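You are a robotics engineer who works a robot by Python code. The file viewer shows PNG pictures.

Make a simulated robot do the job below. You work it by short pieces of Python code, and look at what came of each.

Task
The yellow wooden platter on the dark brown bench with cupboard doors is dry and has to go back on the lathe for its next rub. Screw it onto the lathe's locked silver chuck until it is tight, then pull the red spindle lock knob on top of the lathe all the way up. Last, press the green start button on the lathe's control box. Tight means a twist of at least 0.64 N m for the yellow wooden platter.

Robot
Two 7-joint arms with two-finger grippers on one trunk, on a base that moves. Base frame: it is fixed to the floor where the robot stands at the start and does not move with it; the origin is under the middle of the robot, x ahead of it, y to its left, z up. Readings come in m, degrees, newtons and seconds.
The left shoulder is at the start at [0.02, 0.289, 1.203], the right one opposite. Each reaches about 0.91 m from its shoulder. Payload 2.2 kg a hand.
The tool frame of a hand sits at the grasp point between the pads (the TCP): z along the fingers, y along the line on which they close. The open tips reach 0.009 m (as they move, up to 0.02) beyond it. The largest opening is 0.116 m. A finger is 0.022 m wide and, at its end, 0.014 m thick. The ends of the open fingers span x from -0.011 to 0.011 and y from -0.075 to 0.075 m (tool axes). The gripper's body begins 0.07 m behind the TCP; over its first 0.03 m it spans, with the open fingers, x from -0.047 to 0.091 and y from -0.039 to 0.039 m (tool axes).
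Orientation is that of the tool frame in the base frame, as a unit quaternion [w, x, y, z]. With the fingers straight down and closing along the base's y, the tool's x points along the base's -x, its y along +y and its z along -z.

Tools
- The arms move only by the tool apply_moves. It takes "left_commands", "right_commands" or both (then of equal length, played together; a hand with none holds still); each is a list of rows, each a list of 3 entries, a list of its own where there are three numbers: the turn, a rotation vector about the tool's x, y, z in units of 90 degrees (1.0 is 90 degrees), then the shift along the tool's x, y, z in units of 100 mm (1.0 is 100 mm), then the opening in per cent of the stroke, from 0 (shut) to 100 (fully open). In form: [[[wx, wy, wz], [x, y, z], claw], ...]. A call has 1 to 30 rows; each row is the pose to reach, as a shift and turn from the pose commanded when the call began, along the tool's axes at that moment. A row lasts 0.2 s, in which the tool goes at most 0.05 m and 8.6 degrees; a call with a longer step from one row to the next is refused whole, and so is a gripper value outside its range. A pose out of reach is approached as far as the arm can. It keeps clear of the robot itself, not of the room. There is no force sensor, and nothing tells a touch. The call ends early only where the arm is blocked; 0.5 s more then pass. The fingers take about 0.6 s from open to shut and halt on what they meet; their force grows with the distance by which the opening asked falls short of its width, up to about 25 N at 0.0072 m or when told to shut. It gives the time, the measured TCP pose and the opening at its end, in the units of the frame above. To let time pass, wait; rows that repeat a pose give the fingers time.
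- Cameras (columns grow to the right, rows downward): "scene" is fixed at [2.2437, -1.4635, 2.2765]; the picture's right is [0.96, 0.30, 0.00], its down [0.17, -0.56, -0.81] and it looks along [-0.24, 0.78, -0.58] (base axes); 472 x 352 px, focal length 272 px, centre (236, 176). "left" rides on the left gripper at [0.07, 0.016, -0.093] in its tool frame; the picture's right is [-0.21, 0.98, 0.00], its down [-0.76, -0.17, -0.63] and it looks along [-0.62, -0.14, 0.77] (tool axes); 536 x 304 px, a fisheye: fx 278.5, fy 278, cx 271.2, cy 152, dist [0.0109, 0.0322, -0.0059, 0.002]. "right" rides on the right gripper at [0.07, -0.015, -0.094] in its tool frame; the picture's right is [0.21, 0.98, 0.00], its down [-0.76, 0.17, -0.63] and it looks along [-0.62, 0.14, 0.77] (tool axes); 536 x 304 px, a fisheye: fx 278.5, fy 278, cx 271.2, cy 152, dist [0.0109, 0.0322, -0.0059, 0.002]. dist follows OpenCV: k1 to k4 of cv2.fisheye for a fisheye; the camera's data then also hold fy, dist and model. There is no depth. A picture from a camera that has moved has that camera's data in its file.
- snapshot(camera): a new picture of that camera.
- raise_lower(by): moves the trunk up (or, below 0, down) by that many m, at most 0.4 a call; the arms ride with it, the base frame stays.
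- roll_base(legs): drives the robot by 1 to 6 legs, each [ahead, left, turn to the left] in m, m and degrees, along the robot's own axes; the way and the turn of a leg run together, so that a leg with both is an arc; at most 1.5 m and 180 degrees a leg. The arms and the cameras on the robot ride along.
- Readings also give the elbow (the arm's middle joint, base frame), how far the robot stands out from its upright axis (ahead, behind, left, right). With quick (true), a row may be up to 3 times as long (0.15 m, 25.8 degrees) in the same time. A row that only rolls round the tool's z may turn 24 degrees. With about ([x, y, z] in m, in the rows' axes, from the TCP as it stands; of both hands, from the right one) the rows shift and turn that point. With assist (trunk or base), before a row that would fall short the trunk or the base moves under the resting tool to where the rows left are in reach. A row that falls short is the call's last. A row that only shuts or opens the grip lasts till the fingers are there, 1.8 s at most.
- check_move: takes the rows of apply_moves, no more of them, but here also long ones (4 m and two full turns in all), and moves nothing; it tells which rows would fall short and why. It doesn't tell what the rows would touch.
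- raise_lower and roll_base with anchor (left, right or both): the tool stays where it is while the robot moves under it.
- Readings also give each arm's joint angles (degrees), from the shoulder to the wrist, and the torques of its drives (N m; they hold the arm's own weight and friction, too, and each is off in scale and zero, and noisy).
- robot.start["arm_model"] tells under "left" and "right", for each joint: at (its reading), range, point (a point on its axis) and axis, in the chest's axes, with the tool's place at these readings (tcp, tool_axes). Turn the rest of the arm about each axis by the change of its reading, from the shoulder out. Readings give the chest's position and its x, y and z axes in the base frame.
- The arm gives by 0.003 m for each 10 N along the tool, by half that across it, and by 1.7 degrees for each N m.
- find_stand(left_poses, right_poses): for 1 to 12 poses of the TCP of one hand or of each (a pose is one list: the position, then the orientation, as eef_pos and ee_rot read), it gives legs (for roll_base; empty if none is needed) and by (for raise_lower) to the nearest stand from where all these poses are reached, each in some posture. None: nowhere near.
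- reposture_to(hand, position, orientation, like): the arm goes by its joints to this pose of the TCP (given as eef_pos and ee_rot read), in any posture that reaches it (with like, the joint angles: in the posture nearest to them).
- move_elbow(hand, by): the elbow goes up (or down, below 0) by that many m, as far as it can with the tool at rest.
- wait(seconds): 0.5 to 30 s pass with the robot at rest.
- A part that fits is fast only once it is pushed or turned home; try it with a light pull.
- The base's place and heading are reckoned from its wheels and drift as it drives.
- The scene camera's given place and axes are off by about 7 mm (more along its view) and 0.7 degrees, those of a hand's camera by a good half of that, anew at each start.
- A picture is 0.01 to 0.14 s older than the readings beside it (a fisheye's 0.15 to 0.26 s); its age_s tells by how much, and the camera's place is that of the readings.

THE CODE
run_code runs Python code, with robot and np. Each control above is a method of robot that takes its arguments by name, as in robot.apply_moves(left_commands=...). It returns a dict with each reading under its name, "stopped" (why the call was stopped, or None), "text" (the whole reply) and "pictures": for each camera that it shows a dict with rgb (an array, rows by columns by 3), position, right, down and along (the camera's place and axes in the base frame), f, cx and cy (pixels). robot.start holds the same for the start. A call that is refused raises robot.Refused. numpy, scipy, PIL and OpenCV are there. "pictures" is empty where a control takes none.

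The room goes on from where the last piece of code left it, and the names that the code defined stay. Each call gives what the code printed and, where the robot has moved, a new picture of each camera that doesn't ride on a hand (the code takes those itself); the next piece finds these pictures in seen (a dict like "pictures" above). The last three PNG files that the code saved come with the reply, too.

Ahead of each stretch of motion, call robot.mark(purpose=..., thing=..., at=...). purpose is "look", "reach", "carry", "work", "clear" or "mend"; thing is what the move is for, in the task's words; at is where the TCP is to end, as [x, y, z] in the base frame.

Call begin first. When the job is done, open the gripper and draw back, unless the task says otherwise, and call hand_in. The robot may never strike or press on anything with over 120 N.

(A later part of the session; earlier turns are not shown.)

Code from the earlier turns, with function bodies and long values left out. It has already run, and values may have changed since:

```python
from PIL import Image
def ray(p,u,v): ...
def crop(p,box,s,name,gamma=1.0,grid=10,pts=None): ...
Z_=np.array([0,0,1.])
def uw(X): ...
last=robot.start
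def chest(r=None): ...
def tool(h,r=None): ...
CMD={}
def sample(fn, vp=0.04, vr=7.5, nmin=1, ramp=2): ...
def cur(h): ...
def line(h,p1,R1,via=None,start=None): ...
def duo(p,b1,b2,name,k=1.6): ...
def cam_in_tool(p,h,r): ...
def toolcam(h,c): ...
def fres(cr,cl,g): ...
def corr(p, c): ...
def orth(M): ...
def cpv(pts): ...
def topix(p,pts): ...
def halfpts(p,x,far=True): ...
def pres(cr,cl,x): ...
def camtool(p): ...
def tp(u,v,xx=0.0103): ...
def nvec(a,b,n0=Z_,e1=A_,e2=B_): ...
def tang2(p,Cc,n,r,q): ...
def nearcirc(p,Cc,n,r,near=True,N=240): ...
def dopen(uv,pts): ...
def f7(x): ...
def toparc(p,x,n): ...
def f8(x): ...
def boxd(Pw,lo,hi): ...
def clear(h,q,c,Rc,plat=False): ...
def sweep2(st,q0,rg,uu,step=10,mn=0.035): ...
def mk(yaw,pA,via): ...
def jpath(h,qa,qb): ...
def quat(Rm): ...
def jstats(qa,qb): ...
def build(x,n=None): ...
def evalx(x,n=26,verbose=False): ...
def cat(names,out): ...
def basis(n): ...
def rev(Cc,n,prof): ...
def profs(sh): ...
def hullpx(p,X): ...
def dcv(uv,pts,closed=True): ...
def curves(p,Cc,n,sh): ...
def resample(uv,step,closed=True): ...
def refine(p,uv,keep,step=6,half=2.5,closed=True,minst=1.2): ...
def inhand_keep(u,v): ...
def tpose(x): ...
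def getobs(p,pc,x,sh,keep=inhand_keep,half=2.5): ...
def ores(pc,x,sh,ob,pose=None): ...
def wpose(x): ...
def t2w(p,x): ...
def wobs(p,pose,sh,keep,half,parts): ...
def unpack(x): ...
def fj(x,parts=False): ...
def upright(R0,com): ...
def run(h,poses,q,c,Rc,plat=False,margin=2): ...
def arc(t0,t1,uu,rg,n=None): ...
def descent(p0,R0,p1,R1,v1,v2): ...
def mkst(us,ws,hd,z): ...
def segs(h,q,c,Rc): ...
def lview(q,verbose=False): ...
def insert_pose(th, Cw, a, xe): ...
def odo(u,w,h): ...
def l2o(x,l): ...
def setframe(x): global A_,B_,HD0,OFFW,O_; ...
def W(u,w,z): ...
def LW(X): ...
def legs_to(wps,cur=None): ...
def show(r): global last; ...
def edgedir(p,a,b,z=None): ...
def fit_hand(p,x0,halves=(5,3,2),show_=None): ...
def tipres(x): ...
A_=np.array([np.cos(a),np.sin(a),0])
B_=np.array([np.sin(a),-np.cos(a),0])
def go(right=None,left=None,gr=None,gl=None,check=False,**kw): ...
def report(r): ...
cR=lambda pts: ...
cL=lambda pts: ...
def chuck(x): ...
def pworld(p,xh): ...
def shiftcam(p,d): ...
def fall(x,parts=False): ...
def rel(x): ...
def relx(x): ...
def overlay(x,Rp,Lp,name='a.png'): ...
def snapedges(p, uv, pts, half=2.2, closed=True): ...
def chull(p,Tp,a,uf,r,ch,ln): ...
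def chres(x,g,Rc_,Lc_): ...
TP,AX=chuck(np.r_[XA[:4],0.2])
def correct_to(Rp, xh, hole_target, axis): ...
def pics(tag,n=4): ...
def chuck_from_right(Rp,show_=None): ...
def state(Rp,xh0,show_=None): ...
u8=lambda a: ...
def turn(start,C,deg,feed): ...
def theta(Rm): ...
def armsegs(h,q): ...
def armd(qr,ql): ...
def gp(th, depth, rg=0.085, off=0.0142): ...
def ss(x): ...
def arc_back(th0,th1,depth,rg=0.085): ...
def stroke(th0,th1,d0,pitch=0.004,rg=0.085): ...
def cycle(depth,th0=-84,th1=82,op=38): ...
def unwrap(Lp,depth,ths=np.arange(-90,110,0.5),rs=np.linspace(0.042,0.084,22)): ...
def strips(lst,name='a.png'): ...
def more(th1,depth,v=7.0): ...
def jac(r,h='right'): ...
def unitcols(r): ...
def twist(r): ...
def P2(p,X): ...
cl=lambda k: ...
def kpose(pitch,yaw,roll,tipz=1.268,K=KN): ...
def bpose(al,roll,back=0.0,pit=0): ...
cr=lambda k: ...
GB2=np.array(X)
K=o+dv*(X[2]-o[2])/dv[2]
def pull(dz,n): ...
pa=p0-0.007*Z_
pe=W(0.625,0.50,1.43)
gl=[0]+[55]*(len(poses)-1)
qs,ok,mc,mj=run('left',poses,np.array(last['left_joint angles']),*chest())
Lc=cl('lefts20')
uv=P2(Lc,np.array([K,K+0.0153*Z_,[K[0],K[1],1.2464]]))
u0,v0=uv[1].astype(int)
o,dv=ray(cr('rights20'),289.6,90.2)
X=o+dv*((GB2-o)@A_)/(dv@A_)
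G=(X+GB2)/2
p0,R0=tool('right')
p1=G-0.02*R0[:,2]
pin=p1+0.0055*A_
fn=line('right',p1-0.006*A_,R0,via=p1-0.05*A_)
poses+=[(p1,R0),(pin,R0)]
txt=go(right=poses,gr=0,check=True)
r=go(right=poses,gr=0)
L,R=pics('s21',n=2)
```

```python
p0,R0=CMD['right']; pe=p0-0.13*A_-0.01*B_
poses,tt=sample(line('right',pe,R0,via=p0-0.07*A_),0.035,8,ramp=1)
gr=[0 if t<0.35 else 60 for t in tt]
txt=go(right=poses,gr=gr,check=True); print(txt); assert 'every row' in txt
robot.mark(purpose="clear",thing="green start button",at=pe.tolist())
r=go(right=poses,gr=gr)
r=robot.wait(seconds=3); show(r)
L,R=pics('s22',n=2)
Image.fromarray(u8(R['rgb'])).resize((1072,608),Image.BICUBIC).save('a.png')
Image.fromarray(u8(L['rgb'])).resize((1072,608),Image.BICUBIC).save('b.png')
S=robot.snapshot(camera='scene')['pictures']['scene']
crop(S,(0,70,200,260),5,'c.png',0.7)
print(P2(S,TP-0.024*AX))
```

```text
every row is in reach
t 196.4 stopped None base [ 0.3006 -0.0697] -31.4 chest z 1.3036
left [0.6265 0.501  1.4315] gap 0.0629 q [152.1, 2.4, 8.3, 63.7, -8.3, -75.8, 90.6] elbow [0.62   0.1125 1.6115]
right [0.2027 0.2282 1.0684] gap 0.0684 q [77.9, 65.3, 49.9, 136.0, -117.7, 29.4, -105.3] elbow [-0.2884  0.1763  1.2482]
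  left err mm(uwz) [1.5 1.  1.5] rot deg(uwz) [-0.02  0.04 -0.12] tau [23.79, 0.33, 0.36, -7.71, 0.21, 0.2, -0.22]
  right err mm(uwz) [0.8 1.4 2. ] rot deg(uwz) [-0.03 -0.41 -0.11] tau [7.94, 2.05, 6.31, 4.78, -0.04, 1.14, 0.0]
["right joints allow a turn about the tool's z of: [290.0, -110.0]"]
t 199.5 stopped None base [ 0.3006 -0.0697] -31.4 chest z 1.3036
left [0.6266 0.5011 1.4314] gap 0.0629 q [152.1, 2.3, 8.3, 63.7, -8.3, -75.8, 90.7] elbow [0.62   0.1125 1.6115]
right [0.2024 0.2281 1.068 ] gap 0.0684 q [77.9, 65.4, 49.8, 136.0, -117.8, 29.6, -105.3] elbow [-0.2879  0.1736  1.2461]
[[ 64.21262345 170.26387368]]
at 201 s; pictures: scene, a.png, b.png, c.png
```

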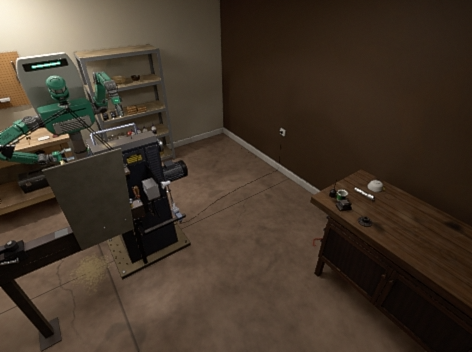

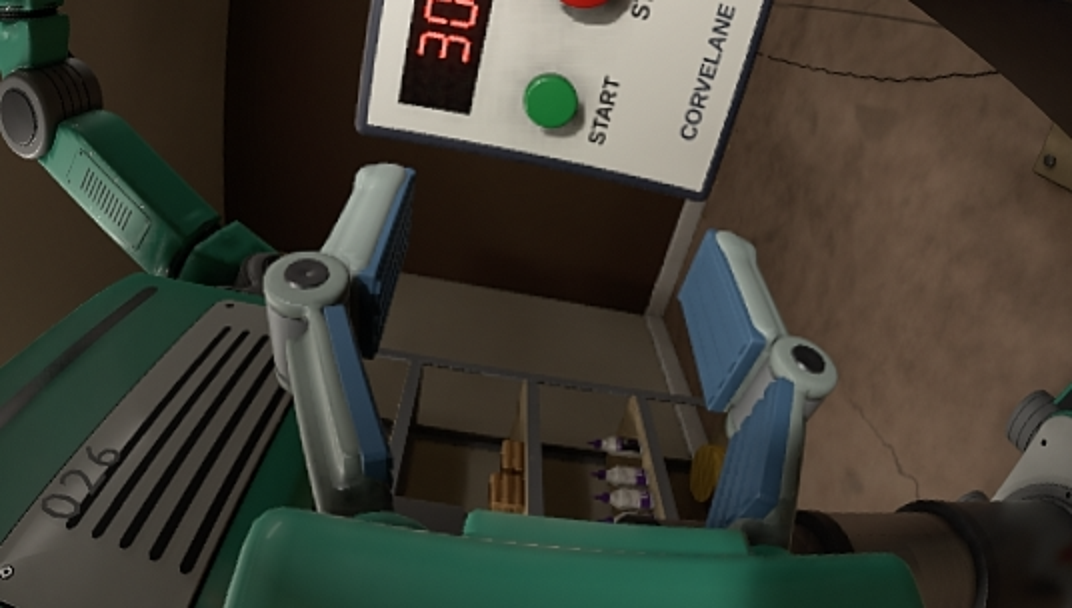

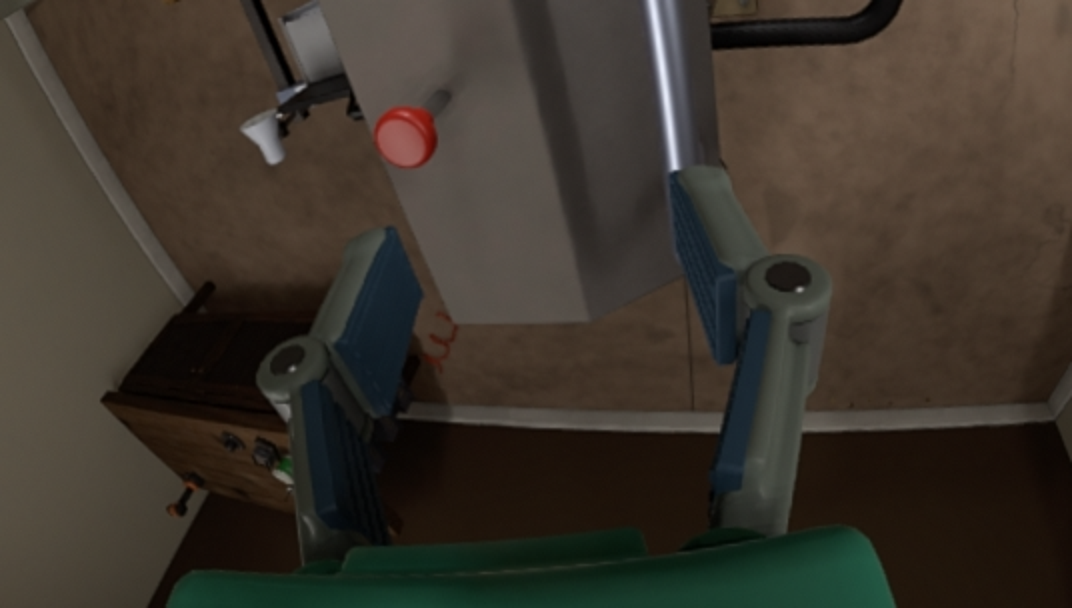

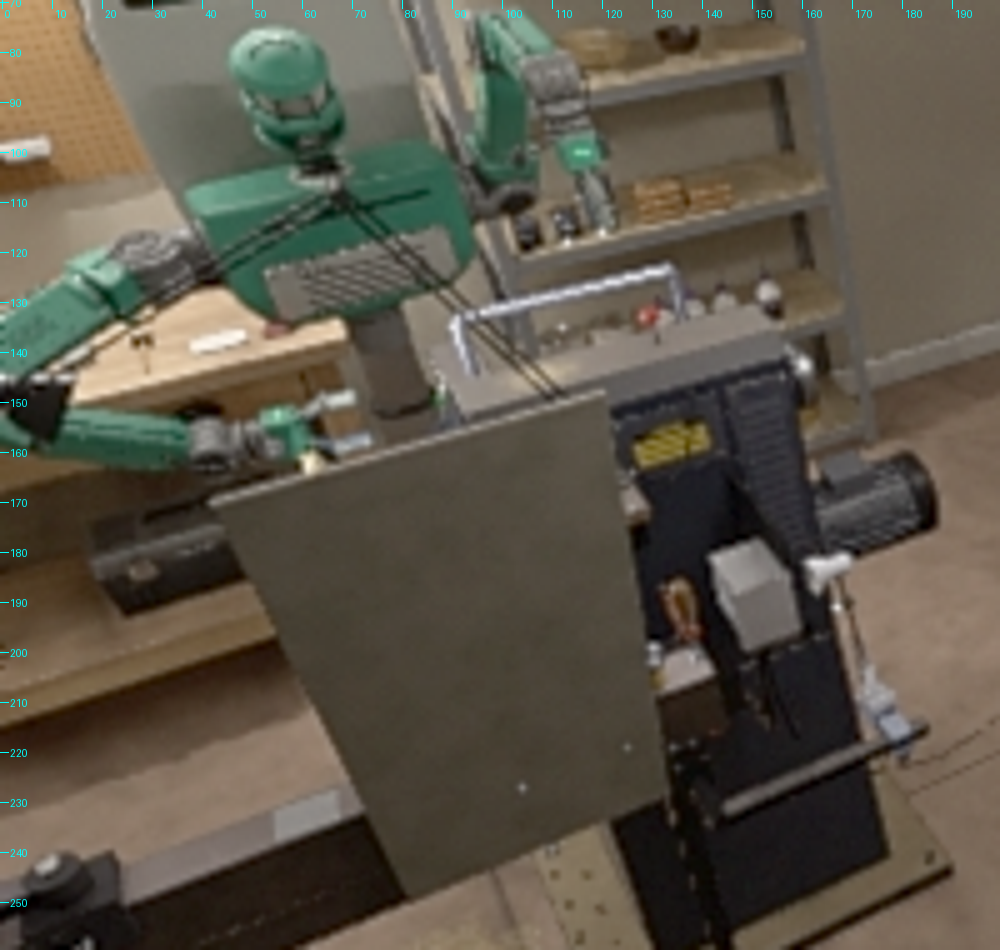

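Request:
hand_in()

```text
Handed in.
```

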